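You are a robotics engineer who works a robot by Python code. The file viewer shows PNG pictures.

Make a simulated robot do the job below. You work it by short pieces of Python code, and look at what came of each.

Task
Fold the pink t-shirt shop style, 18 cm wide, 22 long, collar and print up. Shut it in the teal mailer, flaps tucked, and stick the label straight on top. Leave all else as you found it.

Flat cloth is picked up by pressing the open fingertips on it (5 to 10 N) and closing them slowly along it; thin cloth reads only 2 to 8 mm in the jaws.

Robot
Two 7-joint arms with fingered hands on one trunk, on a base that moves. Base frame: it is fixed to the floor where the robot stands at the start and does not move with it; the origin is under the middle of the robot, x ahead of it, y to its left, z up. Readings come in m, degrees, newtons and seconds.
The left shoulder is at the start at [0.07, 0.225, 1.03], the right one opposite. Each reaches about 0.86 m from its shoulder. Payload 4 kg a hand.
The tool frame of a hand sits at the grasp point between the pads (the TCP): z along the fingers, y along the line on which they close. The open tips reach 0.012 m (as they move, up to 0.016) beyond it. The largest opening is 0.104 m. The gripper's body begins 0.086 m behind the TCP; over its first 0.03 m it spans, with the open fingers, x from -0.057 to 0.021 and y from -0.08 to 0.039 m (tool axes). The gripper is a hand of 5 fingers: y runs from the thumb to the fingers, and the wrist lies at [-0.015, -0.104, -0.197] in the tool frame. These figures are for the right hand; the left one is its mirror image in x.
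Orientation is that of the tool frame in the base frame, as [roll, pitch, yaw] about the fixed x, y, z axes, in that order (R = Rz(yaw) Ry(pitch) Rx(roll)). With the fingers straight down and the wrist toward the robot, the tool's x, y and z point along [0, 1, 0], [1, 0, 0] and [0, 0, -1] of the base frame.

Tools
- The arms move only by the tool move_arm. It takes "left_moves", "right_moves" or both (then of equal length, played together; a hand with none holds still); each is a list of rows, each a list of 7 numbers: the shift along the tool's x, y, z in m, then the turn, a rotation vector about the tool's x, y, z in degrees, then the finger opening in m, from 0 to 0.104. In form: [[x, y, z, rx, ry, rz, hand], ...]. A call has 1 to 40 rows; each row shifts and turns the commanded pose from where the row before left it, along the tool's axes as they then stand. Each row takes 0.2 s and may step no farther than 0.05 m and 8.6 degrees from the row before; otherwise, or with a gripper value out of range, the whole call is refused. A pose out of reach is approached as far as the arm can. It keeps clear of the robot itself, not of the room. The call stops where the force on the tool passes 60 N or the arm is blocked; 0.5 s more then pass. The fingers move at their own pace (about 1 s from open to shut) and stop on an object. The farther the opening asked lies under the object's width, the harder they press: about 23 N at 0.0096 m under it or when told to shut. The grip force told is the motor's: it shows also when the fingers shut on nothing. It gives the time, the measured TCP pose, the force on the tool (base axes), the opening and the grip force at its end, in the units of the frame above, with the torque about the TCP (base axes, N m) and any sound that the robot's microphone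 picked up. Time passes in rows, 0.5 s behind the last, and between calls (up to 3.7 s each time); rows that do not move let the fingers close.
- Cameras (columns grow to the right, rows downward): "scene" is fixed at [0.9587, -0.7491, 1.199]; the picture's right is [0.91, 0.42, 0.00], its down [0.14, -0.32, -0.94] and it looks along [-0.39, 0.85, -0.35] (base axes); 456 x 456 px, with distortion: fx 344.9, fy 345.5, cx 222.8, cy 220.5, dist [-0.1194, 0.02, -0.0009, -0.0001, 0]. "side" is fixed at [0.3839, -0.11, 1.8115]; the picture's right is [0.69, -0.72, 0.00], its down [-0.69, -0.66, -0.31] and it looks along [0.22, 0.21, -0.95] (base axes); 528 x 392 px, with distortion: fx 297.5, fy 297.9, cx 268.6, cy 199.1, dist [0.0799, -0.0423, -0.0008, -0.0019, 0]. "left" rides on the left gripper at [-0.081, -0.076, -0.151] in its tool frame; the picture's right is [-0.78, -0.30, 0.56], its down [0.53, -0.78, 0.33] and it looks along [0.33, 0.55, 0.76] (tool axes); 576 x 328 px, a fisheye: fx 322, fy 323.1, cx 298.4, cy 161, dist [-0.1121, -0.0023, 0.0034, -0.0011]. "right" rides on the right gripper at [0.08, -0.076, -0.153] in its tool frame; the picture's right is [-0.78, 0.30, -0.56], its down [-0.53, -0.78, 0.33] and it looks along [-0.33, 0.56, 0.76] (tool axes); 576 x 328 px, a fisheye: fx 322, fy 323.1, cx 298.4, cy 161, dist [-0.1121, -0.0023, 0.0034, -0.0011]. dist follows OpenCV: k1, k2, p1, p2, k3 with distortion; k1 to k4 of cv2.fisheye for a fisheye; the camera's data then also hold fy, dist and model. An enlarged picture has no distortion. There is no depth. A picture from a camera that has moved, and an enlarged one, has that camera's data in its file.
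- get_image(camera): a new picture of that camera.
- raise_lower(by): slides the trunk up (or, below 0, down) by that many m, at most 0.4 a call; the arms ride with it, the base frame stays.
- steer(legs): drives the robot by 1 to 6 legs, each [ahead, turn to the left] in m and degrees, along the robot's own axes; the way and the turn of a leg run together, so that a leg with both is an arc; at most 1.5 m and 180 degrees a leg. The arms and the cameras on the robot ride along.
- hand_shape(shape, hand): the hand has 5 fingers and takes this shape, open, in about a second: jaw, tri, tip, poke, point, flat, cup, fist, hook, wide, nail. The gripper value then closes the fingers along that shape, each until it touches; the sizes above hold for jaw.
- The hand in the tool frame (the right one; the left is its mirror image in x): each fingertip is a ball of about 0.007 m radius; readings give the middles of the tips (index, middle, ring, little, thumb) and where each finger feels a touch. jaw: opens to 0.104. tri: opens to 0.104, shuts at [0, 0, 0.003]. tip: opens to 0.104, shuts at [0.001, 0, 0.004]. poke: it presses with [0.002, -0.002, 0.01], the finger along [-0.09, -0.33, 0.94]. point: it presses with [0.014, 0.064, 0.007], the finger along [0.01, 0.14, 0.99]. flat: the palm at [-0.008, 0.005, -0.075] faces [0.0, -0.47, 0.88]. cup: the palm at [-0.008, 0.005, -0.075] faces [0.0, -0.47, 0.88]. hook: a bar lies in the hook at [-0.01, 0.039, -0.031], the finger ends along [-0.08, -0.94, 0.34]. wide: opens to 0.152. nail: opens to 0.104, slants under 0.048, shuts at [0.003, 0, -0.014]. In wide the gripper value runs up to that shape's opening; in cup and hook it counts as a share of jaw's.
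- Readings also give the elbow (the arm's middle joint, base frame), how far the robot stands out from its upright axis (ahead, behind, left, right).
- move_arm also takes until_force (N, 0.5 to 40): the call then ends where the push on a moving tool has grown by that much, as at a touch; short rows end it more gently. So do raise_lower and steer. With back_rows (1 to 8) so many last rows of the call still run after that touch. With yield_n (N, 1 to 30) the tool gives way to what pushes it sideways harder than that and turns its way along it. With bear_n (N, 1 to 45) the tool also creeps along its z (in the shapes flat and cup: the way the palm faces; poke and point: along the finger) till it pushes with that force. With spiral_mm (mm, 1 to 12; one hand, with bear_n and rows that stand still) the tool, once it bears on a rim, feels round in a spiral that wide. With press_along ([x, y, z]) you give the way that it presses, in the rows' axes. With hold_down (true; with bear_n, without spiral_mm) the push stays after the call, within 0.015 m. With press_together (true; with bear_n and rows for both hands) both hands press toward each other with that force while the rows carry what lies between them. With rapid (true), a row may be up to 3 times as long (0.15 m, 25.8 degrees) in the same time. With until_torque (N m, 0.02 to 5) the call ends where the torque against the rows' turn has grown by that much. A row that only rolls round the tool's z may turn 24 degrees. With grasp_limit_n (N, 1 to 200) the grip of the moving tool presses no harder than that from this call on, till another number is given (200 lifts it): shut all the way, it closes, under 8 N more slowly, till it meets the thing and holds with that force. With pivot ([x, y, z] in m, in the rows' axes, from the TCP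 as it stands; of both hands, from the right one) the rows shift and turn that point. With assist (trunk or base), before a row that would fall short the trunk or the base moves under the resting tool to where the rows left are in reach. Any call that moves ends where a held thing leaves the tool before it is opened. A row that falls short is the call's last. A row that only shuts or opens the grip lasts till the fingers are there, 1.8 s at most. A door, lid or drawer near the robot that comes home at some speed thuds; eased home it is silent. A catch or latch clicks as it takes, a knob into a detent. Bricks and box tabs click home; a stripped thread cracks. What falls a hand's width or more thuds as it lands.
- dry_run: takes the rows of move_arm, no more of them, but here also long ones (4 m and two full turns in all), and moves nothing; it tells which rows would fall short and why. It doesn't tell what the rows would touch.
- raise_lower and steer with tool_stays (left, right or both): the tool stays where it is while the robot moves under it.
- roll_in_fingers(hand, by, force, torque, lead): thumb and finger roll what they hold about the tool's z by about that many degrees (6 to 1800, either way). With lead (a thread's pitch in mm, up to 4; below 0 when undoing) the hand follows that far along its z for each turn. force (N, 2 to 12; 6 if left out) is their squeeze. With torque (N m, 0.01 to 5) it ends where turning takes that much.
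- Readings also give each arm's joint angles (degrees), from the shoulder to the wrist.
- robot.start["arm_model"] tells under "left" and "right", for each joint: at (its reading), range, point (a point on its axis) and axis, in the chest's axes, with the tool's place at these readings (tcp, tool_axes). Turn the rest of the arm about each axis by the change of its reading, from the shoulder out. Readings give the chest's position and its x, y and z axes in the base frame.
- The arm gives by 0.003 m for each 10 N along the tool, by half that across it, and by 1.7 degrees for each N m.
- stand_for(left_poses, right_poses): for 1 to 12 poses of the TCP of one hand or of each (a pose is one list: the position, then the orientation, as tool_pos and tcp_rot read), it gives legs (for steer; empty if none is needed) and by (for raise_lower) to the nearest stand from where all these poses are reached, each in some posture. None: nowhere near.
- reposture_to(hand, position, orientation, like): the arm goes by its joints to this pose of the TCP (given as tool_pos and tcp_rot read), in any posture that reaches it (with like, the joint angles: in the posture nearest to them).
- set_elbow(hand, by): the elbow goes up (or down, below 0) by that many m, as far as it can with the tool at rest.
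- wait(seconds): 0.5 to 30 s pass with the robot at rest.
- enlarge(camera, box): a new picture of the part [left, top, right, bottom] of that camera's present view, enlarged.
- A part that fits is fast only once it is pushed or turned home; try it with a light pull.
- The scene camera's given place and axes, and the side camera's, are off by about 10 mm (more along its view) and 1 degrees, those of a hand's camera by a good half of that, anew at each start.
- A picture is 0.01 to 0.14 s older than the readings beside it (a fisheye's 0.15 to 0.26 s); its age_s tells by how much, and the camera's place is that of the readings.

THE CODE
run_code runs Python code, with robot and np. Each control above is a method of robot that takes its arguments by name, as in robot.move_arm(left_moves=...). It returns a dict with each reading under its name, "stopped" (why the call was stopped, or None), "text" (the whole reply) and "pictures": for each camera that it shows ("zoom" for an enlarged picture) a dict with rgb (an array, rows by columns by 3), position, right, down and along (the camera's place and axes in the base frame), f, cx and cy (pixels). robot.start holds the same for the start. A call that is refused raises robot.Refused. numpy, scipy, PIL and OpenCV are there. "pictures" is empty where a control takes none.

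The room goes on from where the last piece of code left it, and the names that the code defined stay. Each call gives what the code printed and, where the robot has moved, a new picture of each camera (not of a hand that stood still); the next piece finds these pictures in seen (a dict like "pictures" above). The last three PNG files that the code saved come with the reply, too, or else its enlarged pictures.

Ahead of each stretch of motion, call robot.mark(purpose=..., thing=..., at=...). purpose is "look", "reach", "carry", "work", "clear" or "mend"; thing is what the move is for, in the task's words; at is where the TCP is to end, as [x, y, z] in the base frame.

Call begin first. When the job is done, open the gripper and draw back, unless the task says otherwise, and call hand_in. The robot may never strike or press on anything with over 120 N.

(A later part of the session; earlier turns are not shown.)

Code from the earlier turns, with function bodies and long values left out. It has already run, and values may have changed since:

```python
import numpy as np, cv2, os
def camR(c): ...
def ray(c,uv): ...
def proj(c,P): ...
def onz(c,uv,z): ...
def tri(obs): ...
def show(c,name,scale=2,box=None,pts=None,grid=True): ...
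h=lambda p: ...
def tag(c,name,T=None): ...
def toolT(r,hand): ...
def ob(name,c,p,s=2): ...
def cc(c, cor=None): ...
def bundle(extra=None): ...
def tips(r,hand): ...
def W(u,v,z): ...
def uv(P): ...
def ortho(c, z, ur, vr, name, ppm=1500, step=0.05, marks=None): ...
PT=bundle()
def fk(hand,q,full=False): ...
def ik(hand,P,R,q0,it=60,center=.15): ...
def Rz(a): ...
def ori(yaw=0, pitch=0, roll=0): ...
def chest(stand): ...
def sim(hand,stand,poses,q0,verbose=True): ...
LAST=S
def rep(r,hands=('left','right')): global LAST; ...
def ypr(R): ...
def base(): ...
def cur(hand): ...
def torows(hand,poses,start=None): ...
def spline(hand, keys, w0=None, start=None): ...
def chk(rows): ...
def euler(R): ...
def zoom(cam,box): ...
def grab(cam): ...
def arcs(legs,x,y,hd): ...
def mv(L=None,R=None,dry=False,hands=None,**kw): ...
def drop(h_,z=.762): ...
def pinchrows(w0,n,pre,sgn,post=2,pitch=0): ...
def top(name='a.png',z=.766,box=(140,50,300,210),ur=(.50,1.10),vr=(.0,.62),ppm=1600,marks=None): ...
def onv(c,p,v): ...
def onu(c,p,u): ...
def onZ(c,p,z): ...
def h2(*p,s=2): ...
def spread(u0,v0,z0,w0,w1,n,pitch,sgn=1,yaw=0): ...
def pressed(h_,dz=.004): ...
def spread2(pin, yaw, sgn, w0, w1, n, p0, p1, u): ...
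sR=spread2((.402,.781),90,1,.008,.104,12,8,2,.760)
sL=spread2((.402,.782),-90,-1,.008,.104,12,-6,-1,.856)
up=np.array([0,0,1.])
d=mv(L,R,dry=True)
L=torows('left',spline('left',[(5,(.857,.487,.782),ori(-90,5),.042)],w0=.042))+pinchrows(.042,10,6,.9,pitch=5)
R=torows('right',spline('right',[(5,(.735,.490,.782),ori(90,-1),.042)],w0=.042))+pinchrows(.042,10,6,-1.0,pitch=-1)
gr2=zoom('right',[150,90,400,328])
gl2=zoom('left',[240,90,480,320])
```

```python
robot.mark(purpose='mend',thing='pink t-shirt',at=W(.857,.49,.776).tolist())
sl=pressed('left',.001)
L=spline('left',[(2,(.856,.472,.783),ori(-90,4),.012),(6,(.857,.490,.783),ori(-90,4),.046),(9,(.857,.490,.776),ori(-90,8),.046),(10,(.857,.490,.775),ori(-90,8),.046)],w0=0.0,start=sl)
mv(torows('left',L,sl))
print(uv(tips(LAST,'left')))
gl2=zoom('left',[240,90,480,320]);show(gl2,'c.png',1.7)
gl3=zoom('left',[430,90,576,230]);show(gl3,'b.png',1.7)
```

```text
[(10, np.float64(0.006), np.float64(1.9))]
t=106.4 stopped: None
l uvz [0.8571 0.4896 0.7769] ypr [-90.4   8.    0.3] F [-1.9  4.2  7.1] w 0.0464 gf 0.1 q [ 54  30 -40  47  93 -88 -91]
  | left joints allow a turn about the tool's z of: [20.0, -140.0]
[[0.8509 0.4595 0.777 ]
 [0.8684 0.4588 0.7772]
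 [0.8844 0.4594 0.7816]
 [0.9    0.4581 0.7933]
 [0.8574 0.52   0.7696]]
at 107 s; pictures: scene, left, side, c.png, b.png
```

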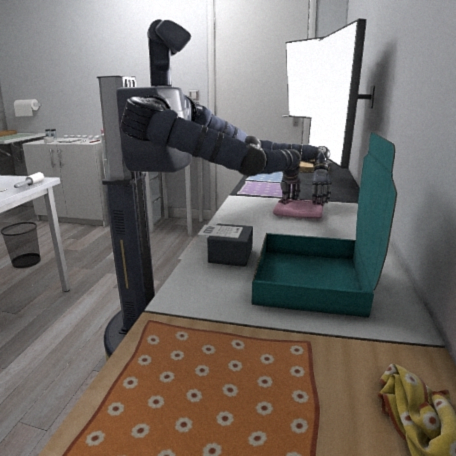

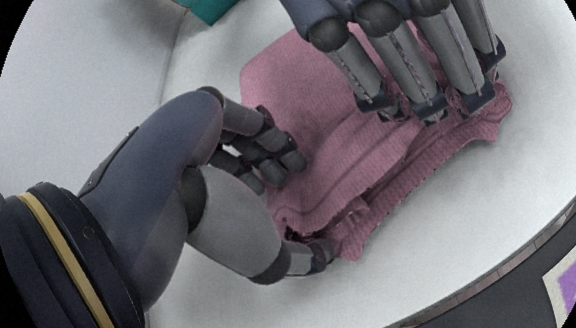

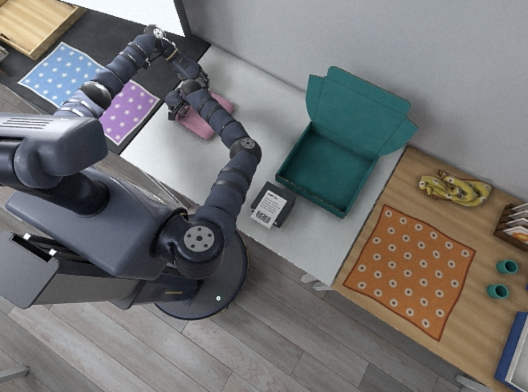

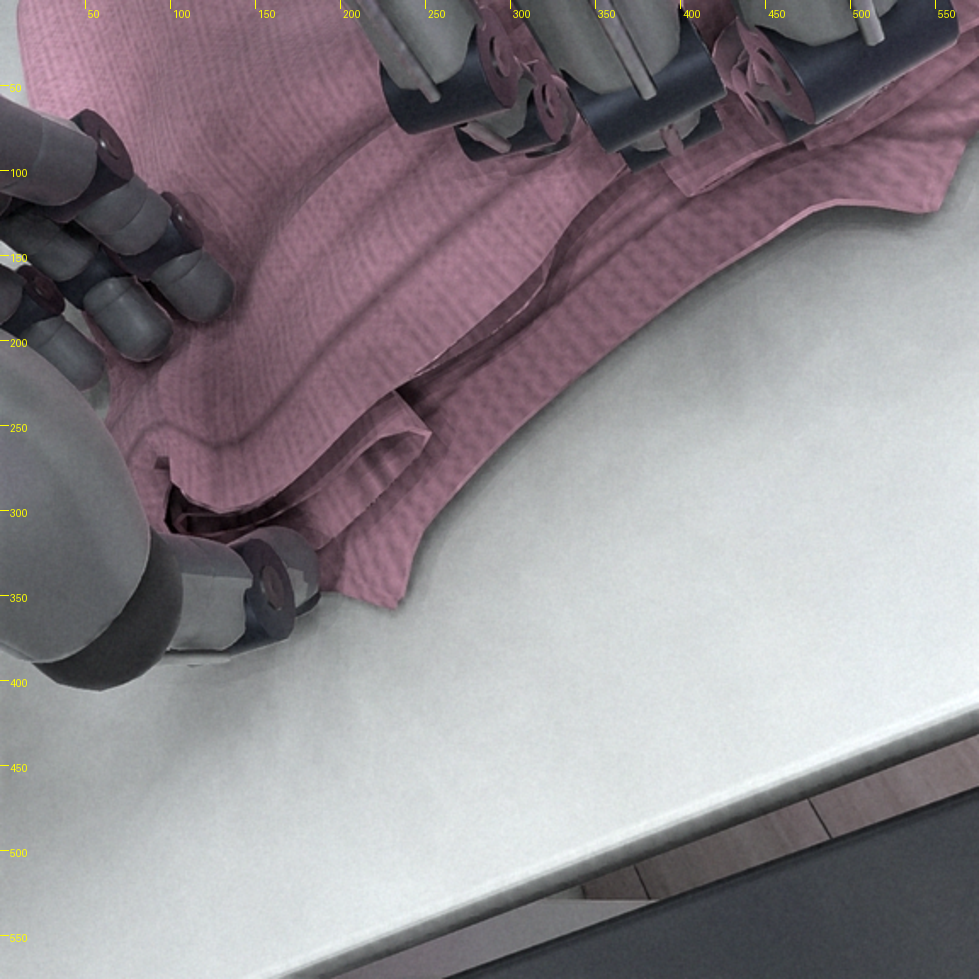

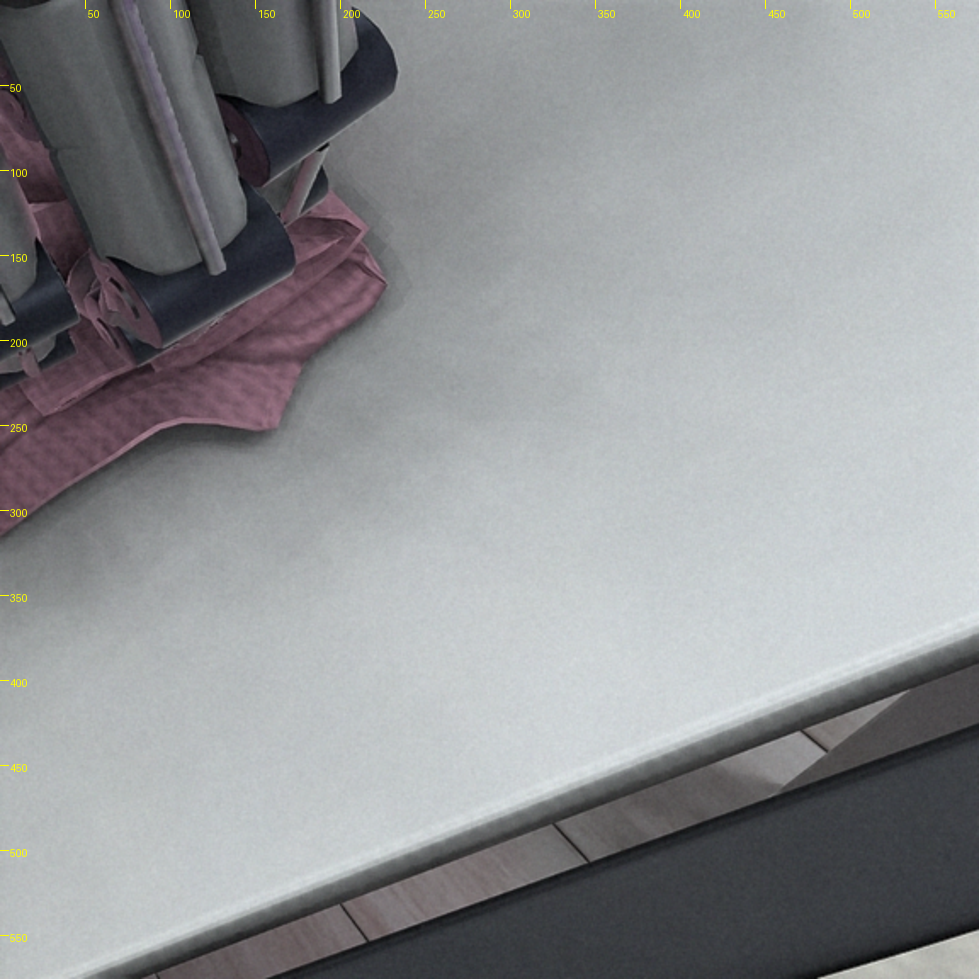

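```python
robot.mark(purpose='mend',thing='pink t-shirt',at=W(.857,.468,.773).tolist())
mv(pinchrows(.046,11,5,.9,pitch=6),bear_n=13,grasp_limit_n=18)
print(uv(tips(LAST,'left')))
gl2=zoom('left',[240,90,480,320]);show(gl2,'c.png',1.7)
gl3=zoom('left',[270,60,560,290]);ortho(gl3,.765,(.68,.92),(.36,.56),'b.png',ppm=4000,step=.02)
gr2=zoom('right',[200,120,460,328]);show(gr2,'a.png',1.7)
```

```text
[(18, np.float64(0.002), np.float64(0.0))]
t=110.6 stopped: None
l uvz [0.8572 0.4695 0.777 ] ypr [-90.3   8.4   0.2] F [-1.2  7.9 12.3] w 0.0109 gf 18.0 q [ 53  29 -39  49  92 -87 -88]
  | left_mean force: [-3.65, 7.51, 12.14]
  | right_mean force: [0.33, 2.68, 8.39]
  | left joints allow a turn about the tool's z of: [30.0, -110.0]
[[0.8508 0.4573 0.7742]
 [0.869  0.4571 0.776 ]
 [0.884  0.4609 0.7787]
 [0.9001 0.4606 0.7906]
 [0.8542 0.4757 0.7749]]
at 111 s; pictures: scene, left, side, c.png, b.png, a.png
```

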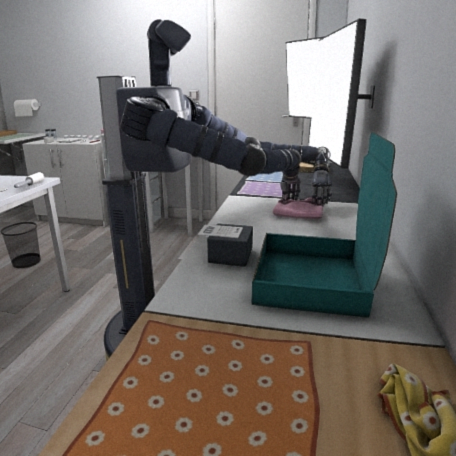

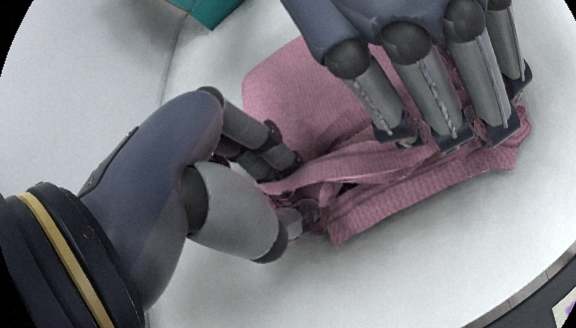

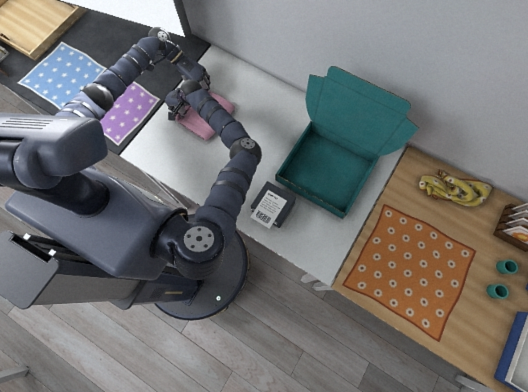

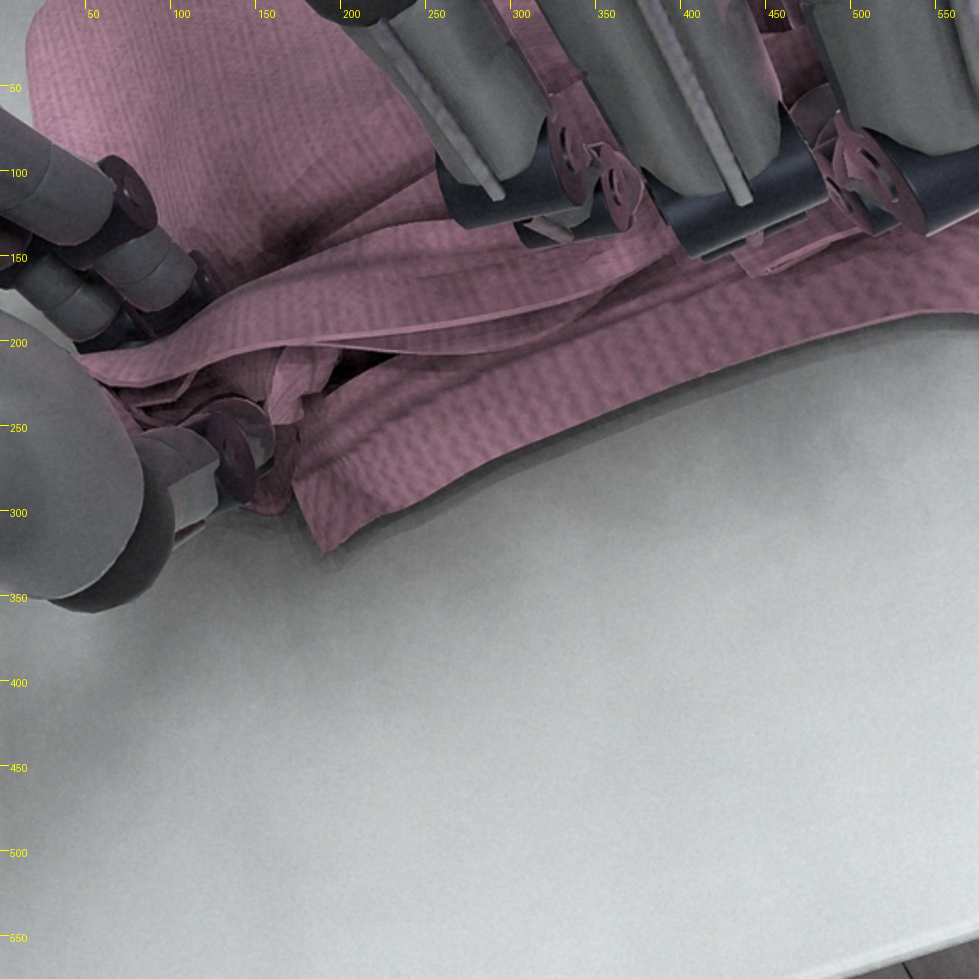

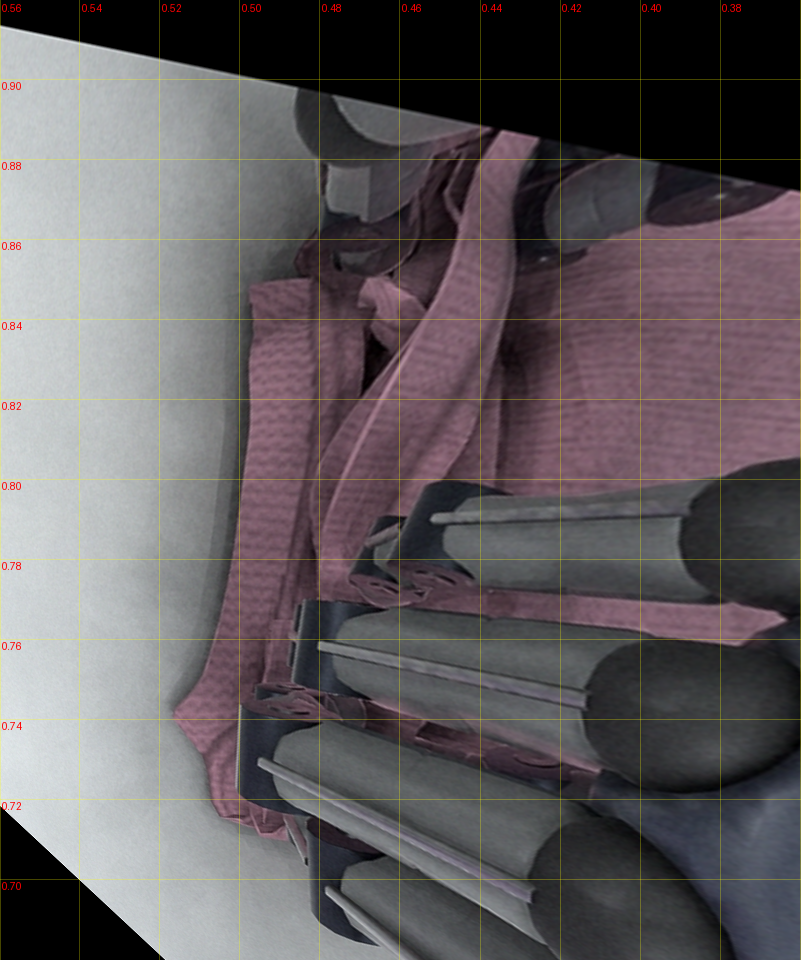

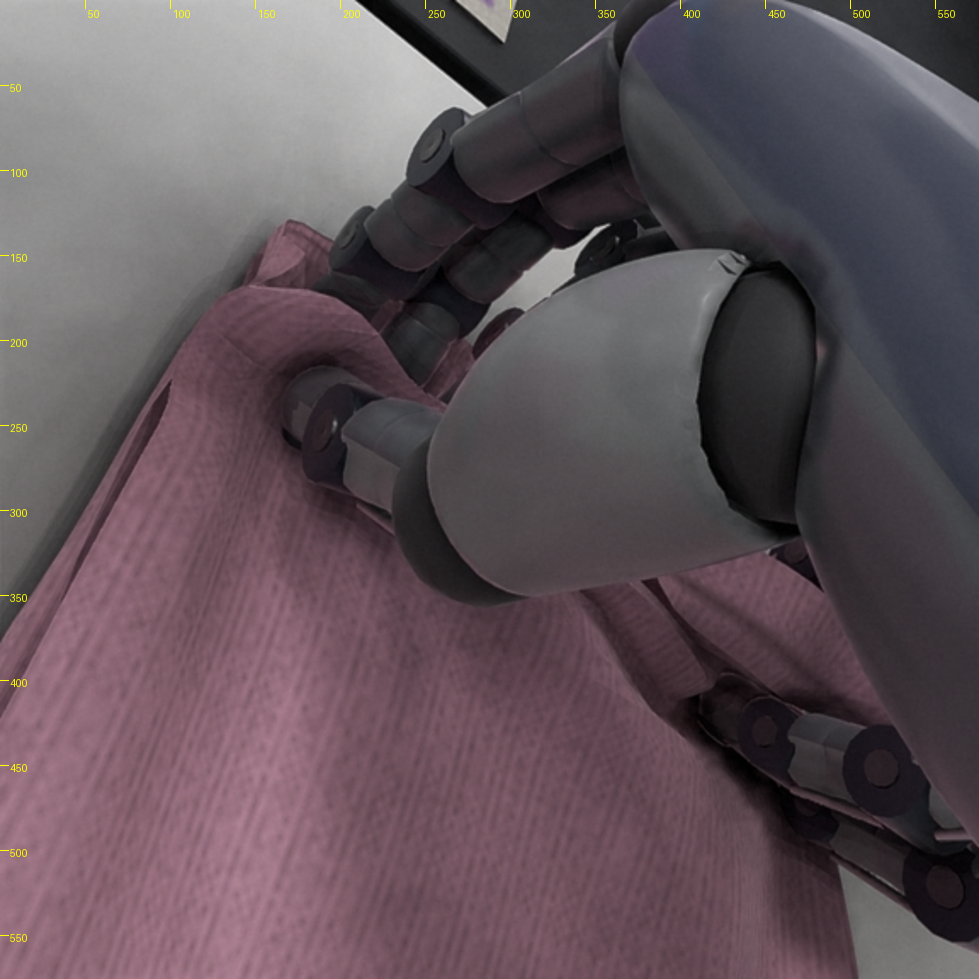

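```python
robot.mark(purpose='carry',thing='pink t-shirt',at=W(.796,.465,.82).tolist())
sl,sr=pressed('left',.003),pressed('right',.003)
L=spline('left',[(5,(.857,.464,.818),ori(-90,6),0)],w0=0,start=sl)
R=spline('right',[(5,(.733,.466,.818),ori(90,0),0)],w0=0,start=sr)
mv(torows('left',L,sl),torows('right',R,sr))
gl3=zoom('left',[270,60,560,290]);show(gl3,'b.png',1.7)
gr2=zoom('right',[160,90,420,328]);show(gr2,'a.png',1.7)
```

```text
[(5, np.float64(0.009), np.float64(0.5)), (5, np.float64(0.009), np.float64(0.1))]
t=112.2 stopped: None
l uvz [0.8583 0.4633 0.8163] ypr [-89.8   5.6   0.1] F [-4.1  3.7  3.9] w 0.0058 gf 17.6 q [ 55  31 -40  57  91 -88 -80]
r uvz [0.7349 0.4621 0.8121] ypr [89.8 -0.9  0.1] F [ 0.6  0.4 -4.4] w 0.0058 gf 16.3 q [ 71  -6 -87  66  82 -52 -19]
  | left joints allow a turn about the tool's z of: [40.0, -110.0]
  | right joints allow a turn about the tool's z of: [90.0, -30.0]
at 112 s; pictures: scene, right, left, side, b.png, a.png
```

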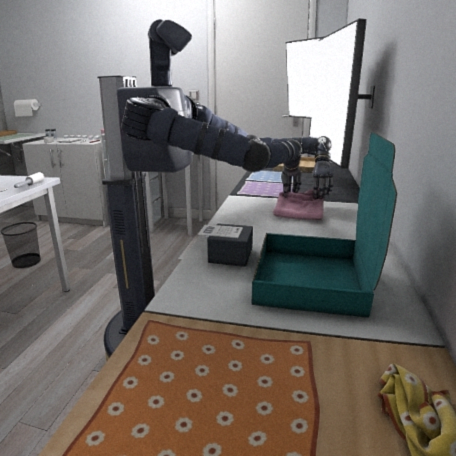

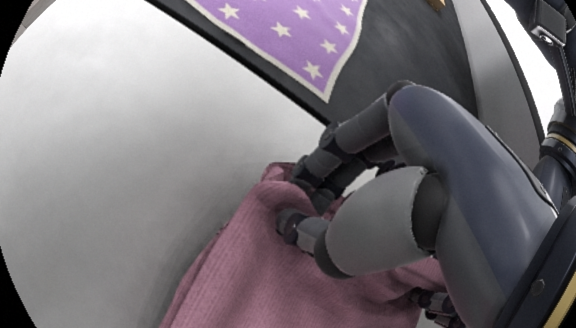

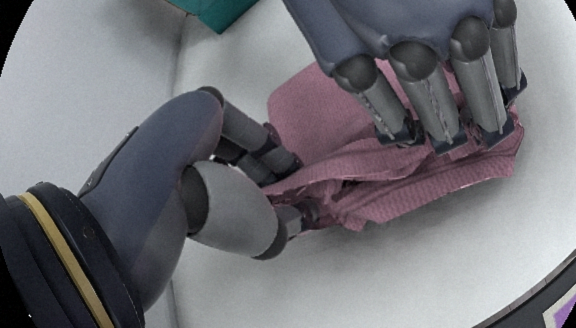

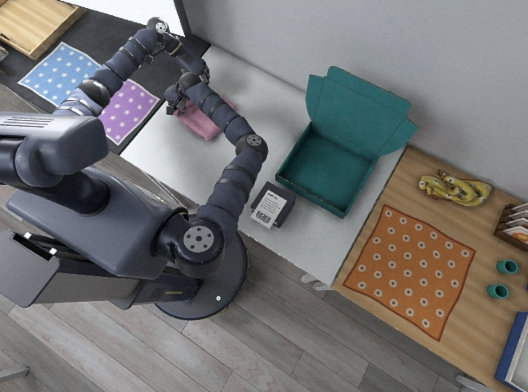

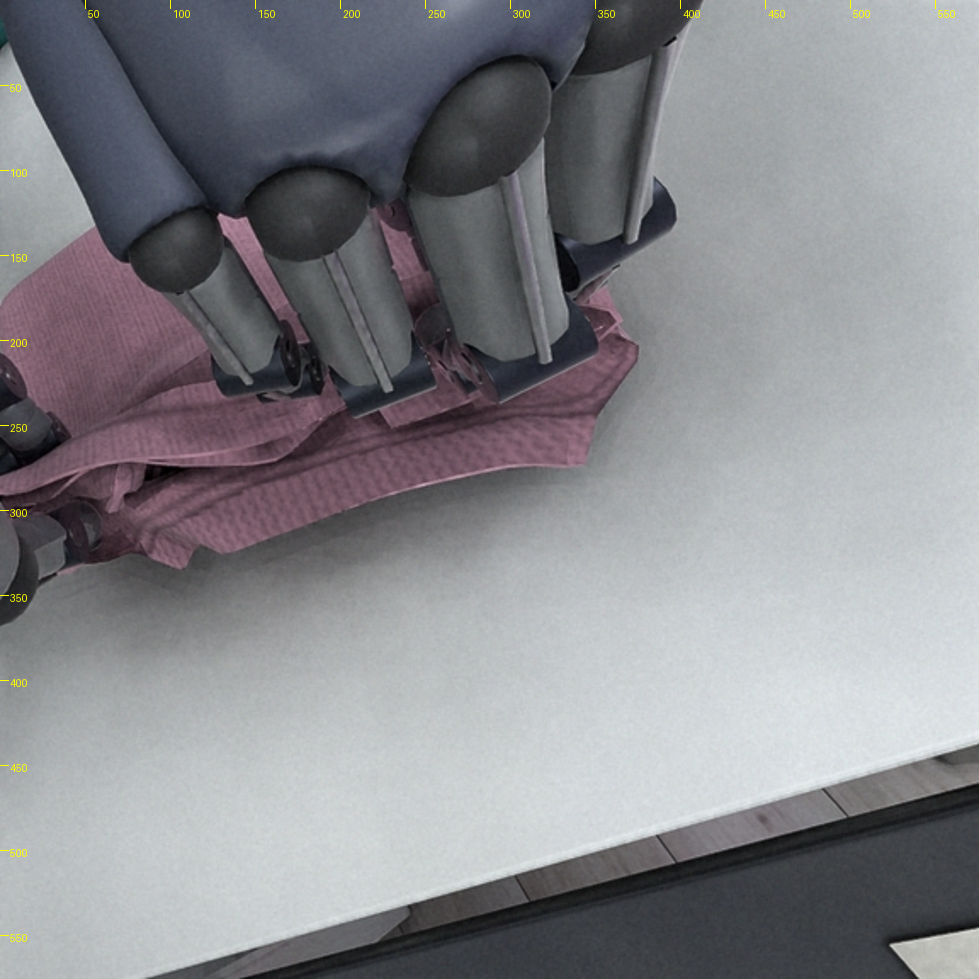

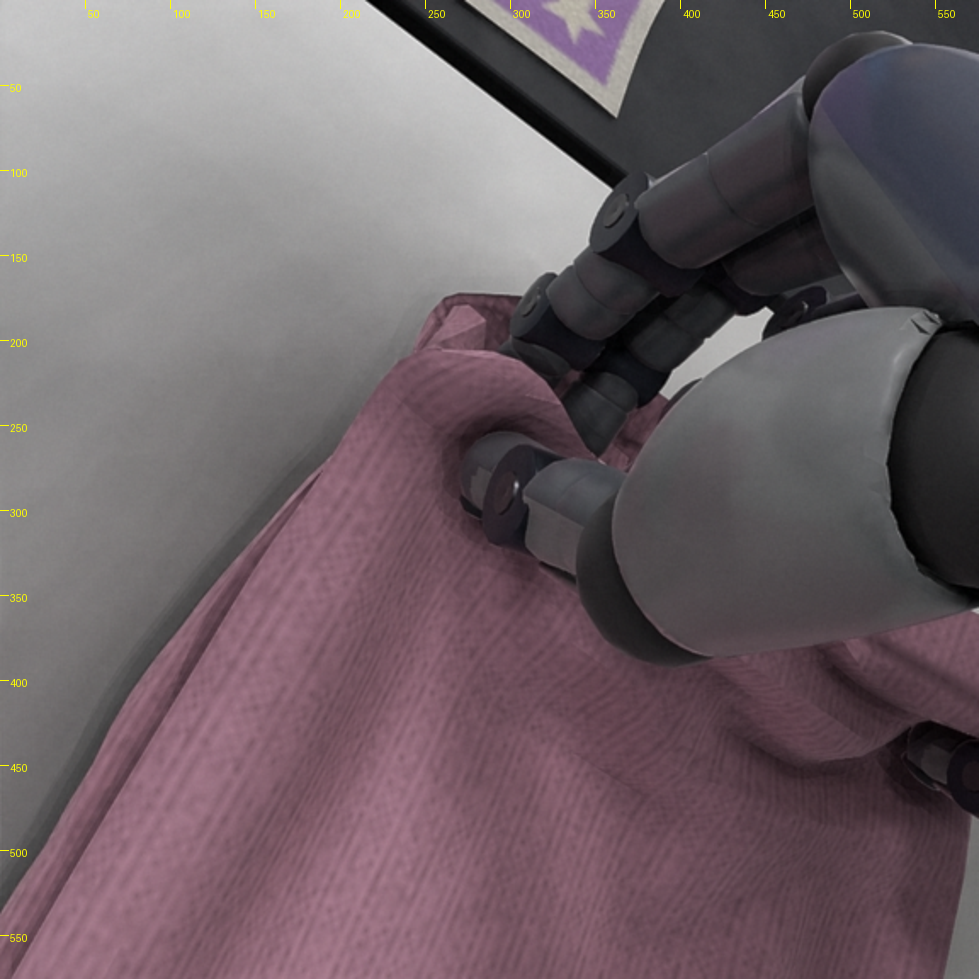

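```python
robot.mark(purpose='carry',thing='pink t-shirt',at=W(.795,.335,.935).tolist())
L=spline('left',[(5,(.857,.425,.875),ori(-90,3),0),(11,(.856,.335,.936),ori(-90,0),0)],w0=0)
R=spline('right',[(5,(.733,.425,.875),ori(90,0),0),(11,(.732,.335,.936),ori(90,0),0)],w0=0)
d=mv(L,R,dry=True)
if 'every row' in d['text']:
    mv(L,R)
    a=zoom('scene',[255,150,350,240]);show(a,'c.png',2)
    gl3=zoom('left',[250,90,540,328]);show(gl3,'b.png',1.7)
    gr2=zoom('right',[140,90,420,328]);show(gr2,'a.png',1.7)
```

```text
[(11, np.float64(0.021), np.float64(0.5)), (11, np.float64(0.021), np.float64(0.3))]
every row is in reach
left fingertips at the last pose, as now bent (base frame): [[0.768, 0.488, 0.932], [0.784, 0.494, 0.932], [0.798, 0.502, 0.936], [0.814, 0.503, 0.948], [0.767, 0.506, 0.935]]
right fingertips at the last pose, as now bent (base frame): [[0.64, 0.487, 0.932], [0.657, 0.489, 0.932], [0.675, 0.487, 0.936], [0.688, 0.492, 0.948], [0.648, 0.469, 0.934]]
[(11, np.float64(0.021), np.float64(0.5)), (11, np.float64(0.021), np.float64(0.3))]
t=115.1 stopped: None
l uvz [0.8561 0.3348 0.9359] ypr [-90.2   0.4  -0.3] F [-3.6  4.   3.5] w 0.0058 gf 18.2 q [ 65  21 -44  70  85 -92 -54]
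r uvz [0.7319 0.3359 0.9353] ypr [89.9  0.1  0.2] F [ 0.9 -1.2 -5. ] w 0.0051 gf 16.4 q [ 81  17 -80  94  90 -62 -13]
  | left joints allow a turn about the tool's z of: [60.0, -100.0]
  | right joints allow a turn about the tool's z of: [180.0, -90.0]
at 117 s; pictures: scene, right, left, side, c.png, b.png, a.png
```

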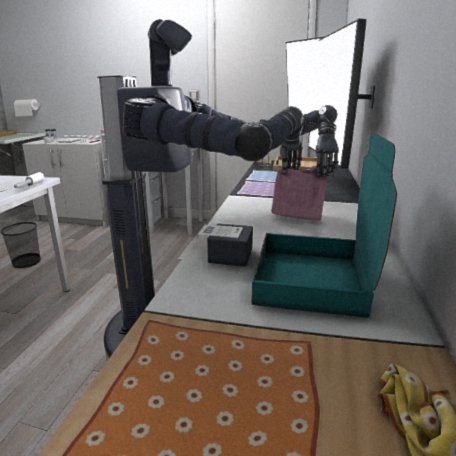

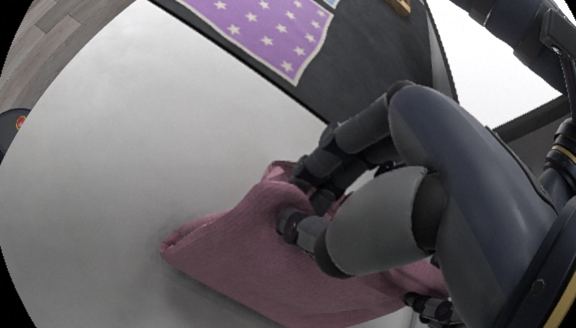

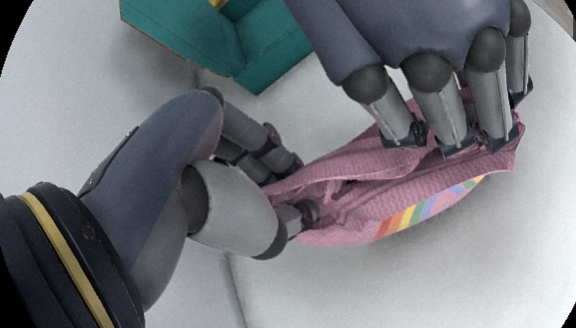

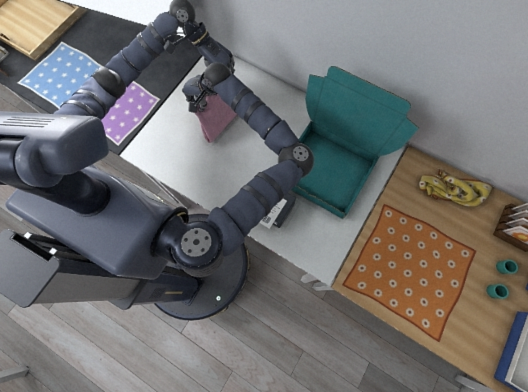

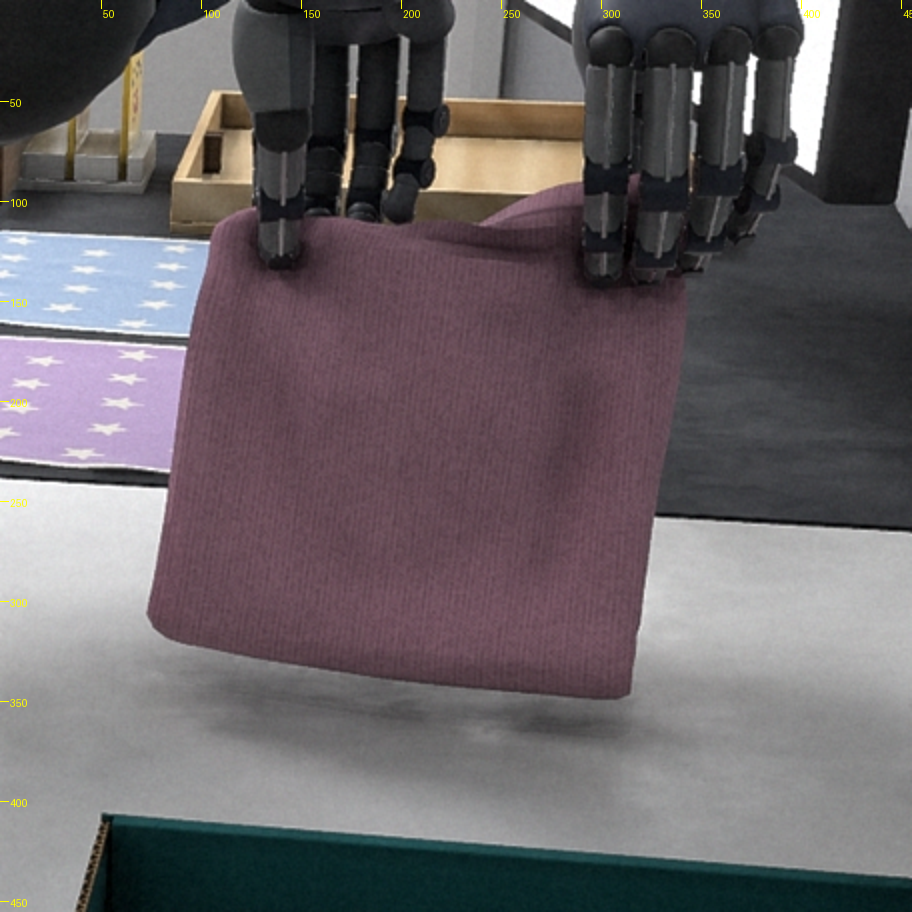

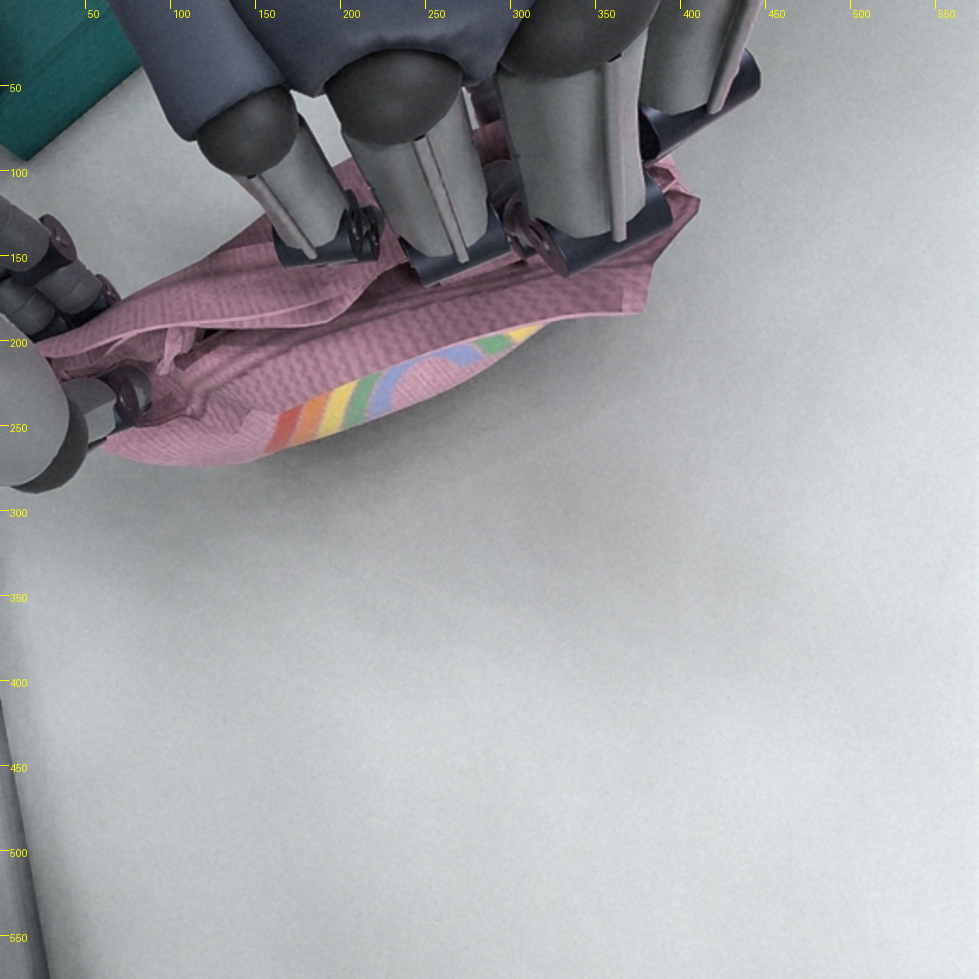

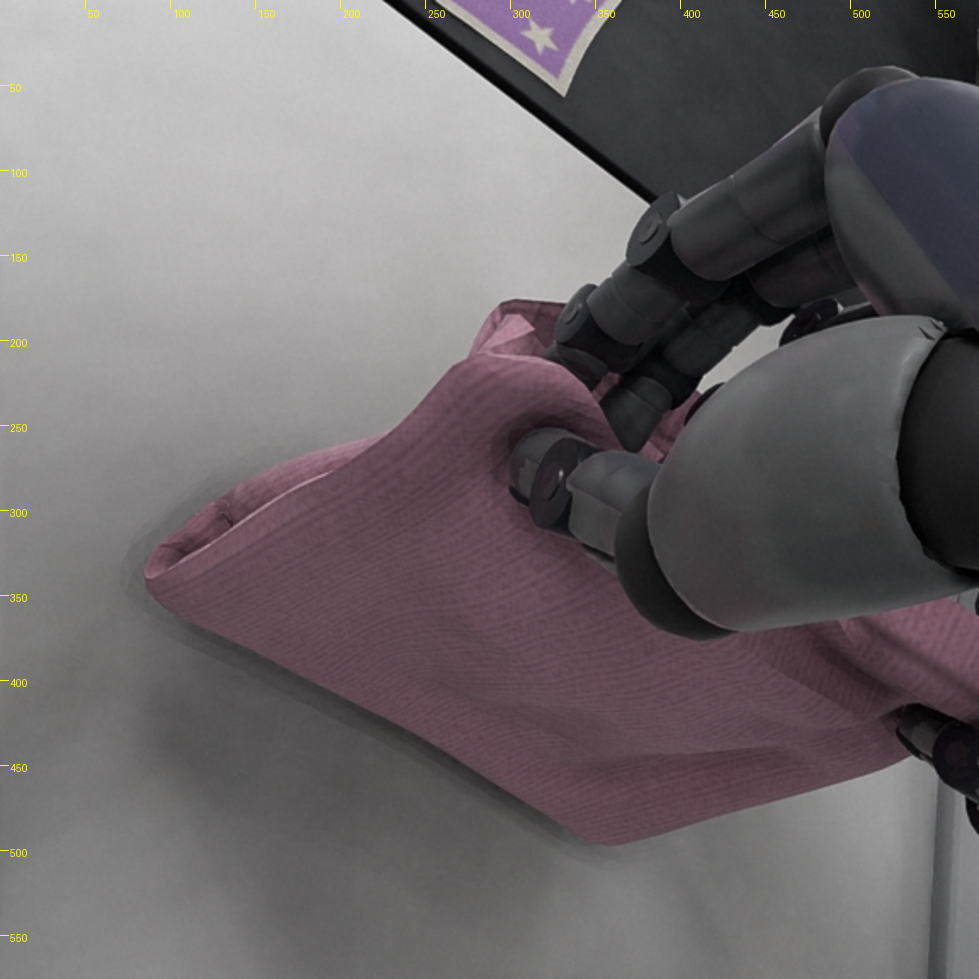

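```python
print(uv(tri([(cc(a),h2((152,622))[0]),(cc(gr2),h2((148,578),s=1.7)[0])])[0]), uv(tri([(cc(a),h2((628,694))[0]),(cc(gr2),h2((605,842),s=1.7)[0])])[0]))
print(onv(a,h2((152,622),(190,642),(400,680),(628,696),(213,230),(687,290)),.32))
b0=base();print(b0)
leg=[.085,-42]; b1=arcs([leg],*b0[:3]);print(b1)
def carried(p,R_,b0,b1):
    # pose now (base b0) that ends at (p,R_) once the base is at b1
    d=b0[2]-b1[2]; q=Rz(d)@(np.array(p)-[b1[0],b1[1],0])+[b0[0],b0[1],0]; return q,Rz(d)@R_
for pL,pR in [((.872,.09,1.0),(.748,.09,1.0))]:
    cL=carried(pL,ori(-90),b0,b1);cR=carried(pR,ori(90),b0,b1);print(cL[0],ypr(cL[1]),cR[0],ypr(cR[1]))
st=(b1[0],b1[1],b1[2],1.14)
sim('left',st,[((.872,.09,1.0),ori(-90)),((.876,-.03,1.0),ori(-90)),((.876,-.03,.92),ori(-90)),((.876,-.17,.80),ori(-90,-15)),((.876,-.21,.79),ori(-90,5))],LAST['left_joint angles'])
sim('right',st,[((.748,.09,1.0),ori(90)),((.752,-.03,1.0),ori(90)),((.752,-.03,.92),ori(90)),((.752,-.17,.80),ori(90,15)),((.752,-.21,.79),ori(90,-5))],LAST['right_joint angles'])
```

```text
[0.6918 0.3035 0.7854] [0.8778 0.2866 0.7773]
[[0.6895 0.32   0.7796]
 [0.7052 0.32   0.7722]
 [0.7892 0.32   0.7622]
 [0.8773 0.32   0.7622]
 [0.7061 0.32   0.941 ]
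 [0.8839 0.32   0.9257]]
(np.float64(0.2669640382744593), np.float64(0.22248571250350666), np.float64(2.6000000000000014), 1.1397)
(np.float64(0.34582478638275777), np.float64(0.1962522332208219), np.float64(-39.4))
[0.7291 0.4956 1.    ] [-48.  -0.   0.] [0.6369 0.4126 1.    ] [132.  -0.   0.]
l [0.87 0.09 1.  ] [ 58  67 -40 116  92 -76  -7] err 0.000 0.0 elb [0.83 0.48 1.08]
l [ 0.88 -0.03  1.  ] [ 75  49 -59 102  84 -74  -1] err 0.000 0.0 elb [0.87 0.36 1.09]
l [ 0.88 -0.03  0.92] [ 67  50 -64 103  79 -64  -2] err 0.000 0.0 elb [0.86 0.38 1.06]
l [ 0.88 -0.17  0.8 ] [ 69  15 -73  58  71 -67 -11] err 0.000 0.0 elb [0.82 0.18 1.03]
l [ 0.88 -0.21  0.79] [ 60  18 -65  64  69 -49 -15] err 0.000 0.0 elb [0.81 0.21 0.99]
r [0.75 0.09 1.  ] [ 86  -2 -75  82 110 -79 -46] err 0.000 0.0 elb [ 0.53 -0.21  1.12]
r [ 0.75 -0.03  1.  ] [ 86   9 -73  77 114 -86 -59] err 0.000 0.0 elb [ 0.49 -0.25  1.12]
r [ 0.75 -0.03  0.92] [ 77   9 -75  78 108 -82 -63] err 0.000 0.0 elb [ 0.48 -0.25  1.07]
r [ 0.75 -0.17  0.8 ] [  65    8  -65   39  110  -96 -103] err 0.000 0.0 elb [ 0.47 -0.24  1.01]
r [ 0.75 -0.21  0.79] [ 69  13 -75  50 100 -88 -96] err 0.000 0.0 elb [ 0.46 -0.26  1.03]
at 117 s; pictures: none, as the robot has not moved
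```

```python
robot.mark(purpose='carry',thing='pink t-shirt',at=W(.80,.13,1.015).tolist())
L=spline('left',[(5,(.858,.27,.995),ori(-90,-4),0),(13,(.862,.13,1.02),ori(-90,-10),0)],w0=0)
R=spline('right',[(5,(.734,.27,.992),ori(90,4),0),(13,(.738,.13,1.014),ori(90,10),0)],w0=0)
d=mv(L,R,dry=True)
if 'every row' in d['text']:
    r=mv(L,R)
    if not r['stopped']:
        rep(robot.steer(legs=[[.09,-42]],tool_stays='both'));print(base())
    a=zoom('scene',[250,110,400,260]);show(a,'c.png',2)
```

```text
[(13, np.float64(0.02), np.float64(0.9)), (13, np.float64(0.02), np.float64(0.8))]
every row is in reach
left fingertips at the last pose, as now bent (base frame): [[0.815, 0.29, 1.013], [0.831, 0.295, 1.013], [0.845, 0.302, 1.018], [0.862, 0.301, 1.03], [0.815, 0.306, 1.019]]
right fingertips at the last pose, as now bent (base frame): [[0.687, 0.287, 1.012], [0.704, 0.289, 1.012], [0.721, 0.286, 1.015], [0.737, 0.289, 1.027], [0.695, 0.27, 1.011]]
[(13, np.float64(0.02), np.float64(0.9)), (13, np.float64(0.02), np.float64(0.8))]
t=120.2 stopped: None
l uvz [0.8615 0.1307 1.0187] ypr [-90.1 -10.1   0.2] F [-2.1  4.7  2.7] w 0.0058 gf 18.5 q [ 90  -9 -65  42  89 -87 -43]
r uvz [0.7375 0.1304 1.014 ] ypr [90.1  9.8  0. ] F [ 1.9  0.  -4.8] w 0.0042 gf 16.0 q [ 77  52 -63 108 113 -68 -36]
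  | left joints allow a turn about the tool's z of: [10.0, -100.0]
  | right joints allow a turn about the tool's z of: [200.0, -90.0]
t=127.6 stopped: None
l uvz [0.8645 0.1325 1.019 ] ypr [-89.4 -10.    0. ] F [0.7 3.  2.6] w 0.0058 gf 18.1 q [ 71  71 -50 118  97 -85  -4]
r uvz [0.7407 0.132  1.0142] ypr [90.3 10.   0.1] F [ 0.5 -0.5 -7.4] w 0.0042 gf 15.9 q [ 82  -2 -72  86 113 -72 -44]
(np.float64(0.35240743430202487), np.float64(0.19274086294469062), np.float64(-39.099999999999994), 1.1402)
at 128 s; pictures: scene, right, left, side, c.png
```

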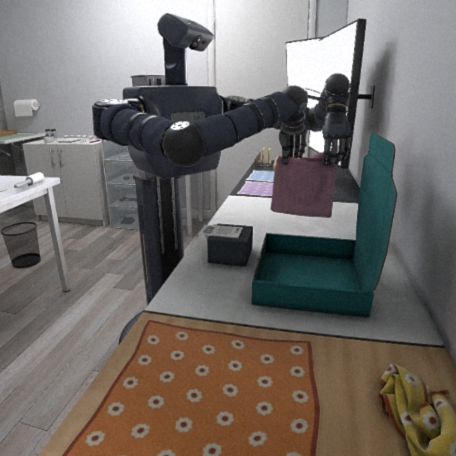

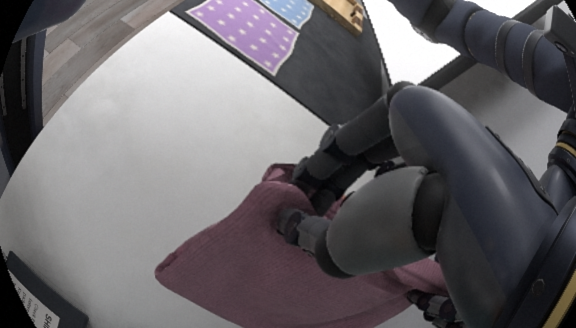

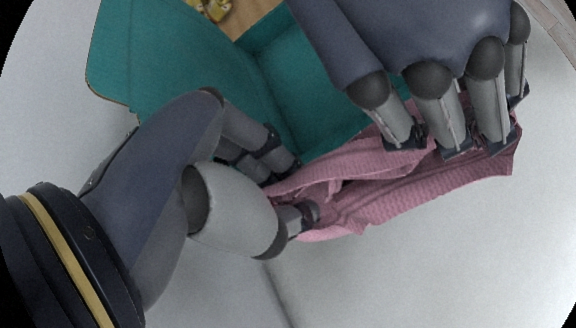

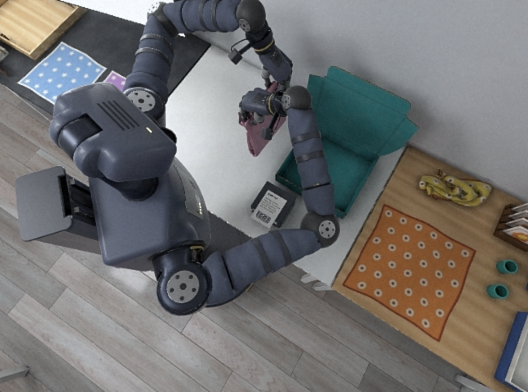

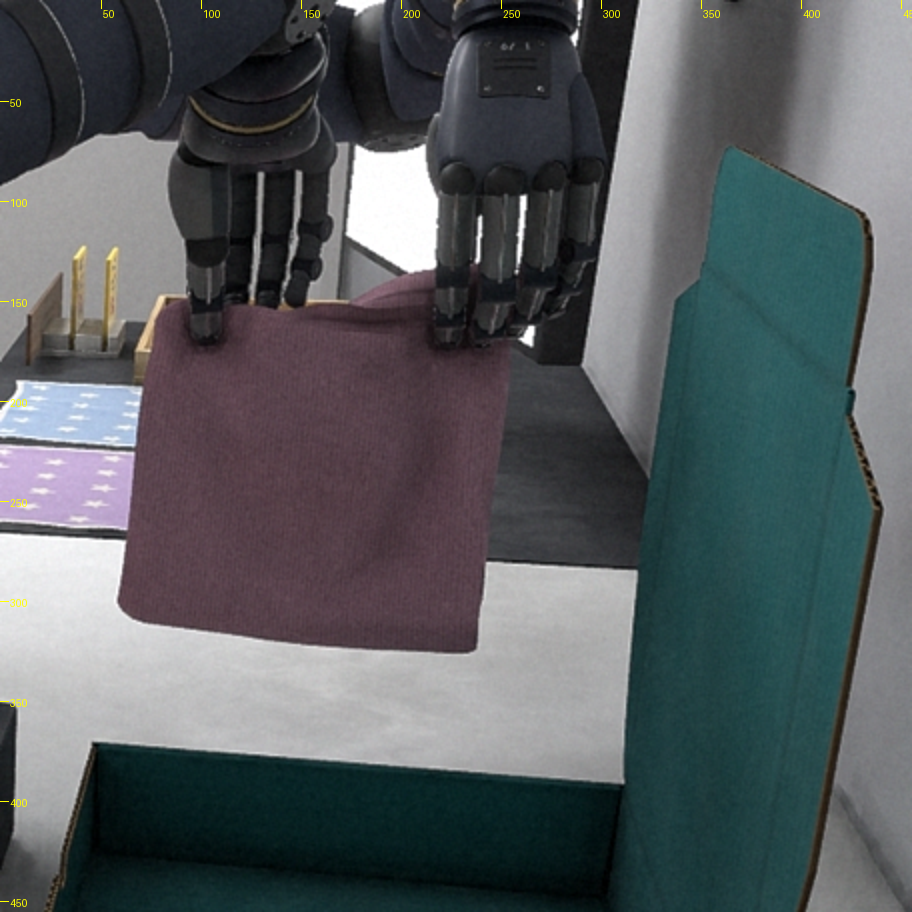

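```python
b=zoom('side',[225,85,315,175]);show(b,'a.png',2)
gr2=zoom('right',[100,150,360,328]);show(gr2,'b.png',1.7)
```

```text
at 128 s; pictures: a.png, b.png
```

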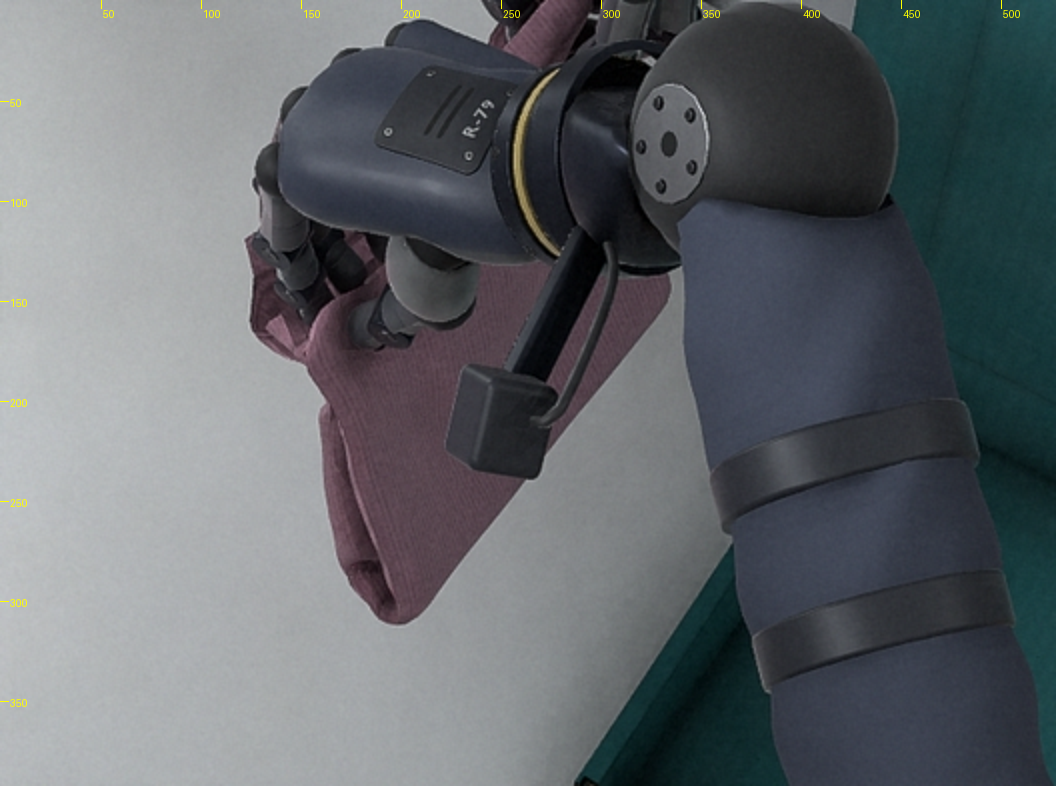

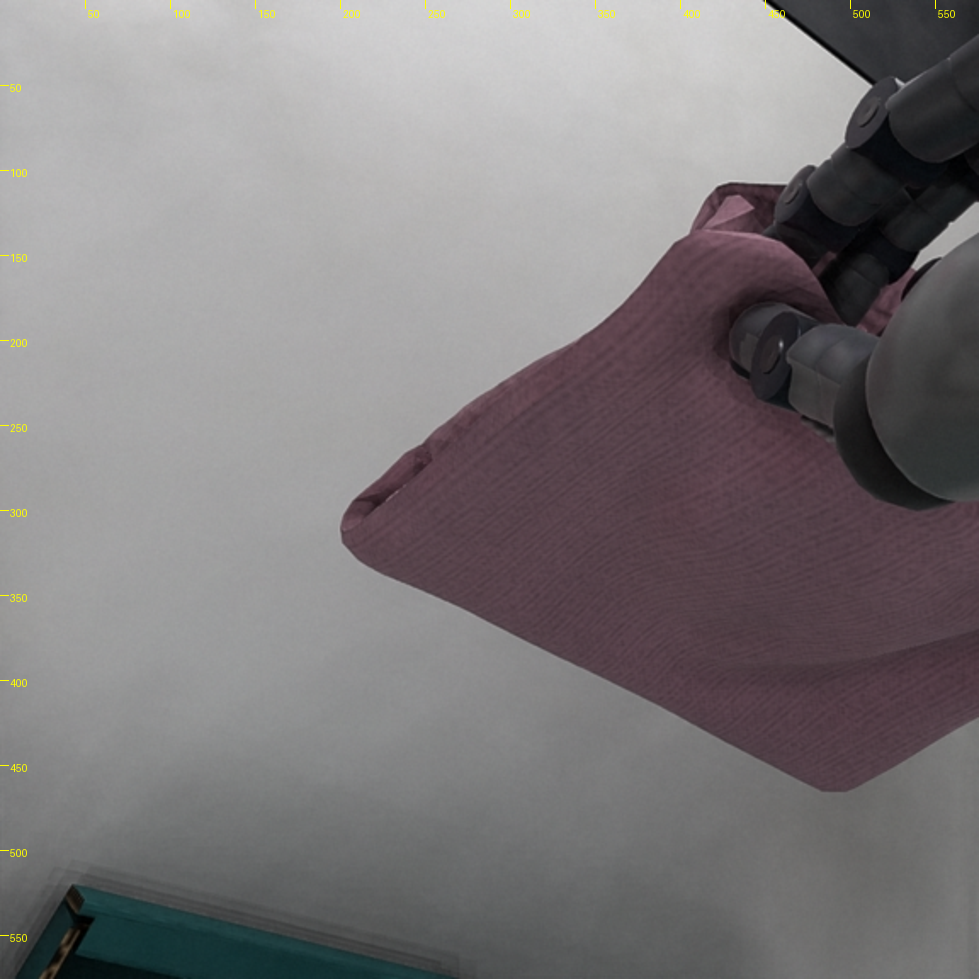

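```python
def T3(*l):
    P,e=tri([(cc(c),h2(p,s=s)[0]) for c,p,s in l]); return uv(P).round(4),np.round(e,4)
print(T3((a,(120,605),2),(b,(395,622),2),(gr2,(343,530),1.7)))
print(T3((a,(476,651),2),(b,(668,290),2),(gr2,(840,790),1.7)))
print(T3((a,(160,305),2),(b,(312,350),2),(gr2,(685,238),1.7)))
print(onZ(gr2,h2((73,885),s=1.7),.8193),uv(PT['bFL']))
```

```text
(array([0.7053, 0.1026, 0.8642]), array([0.0001, 0.0002, 0.0002]))
(array([0.8927, 0.089 , 0.8595]), array([0.0044, 0.001 , 0.0038]))
(array([0.7156, 0.1336, 1.0201]), array([0.0011, 0.0022, 0.0032]))
[[0.6967 0.0195 0.8193]] [0.7024 0.0139 0.8193]
at 128 s; pictures: none, as the robot has not moved
```

```python
tt=tips(LAST,'right');tl=tips(LAST,'left')
show(b,'a.png',2,pts=proj(cc(b),np.r_[tt,[PT['bFL']]]))
show(a,'b.png',2,pts=proj(cc(a),np.r_[tt,tl,[PT['bFL'],PT['bBL'],PT['lidR'],PT['flapR']]]))
gl2=zoom('left',[80,0,360,200]);show(gl2,'c.png',1.7,pts=proj(cc(gl2),[PT[k] for k in['bBR','bFR','bBL','lidR','lidL','flapL','flapR']]))
```

```text
at 128 s; pictures: a.png, b.png, c.png
```

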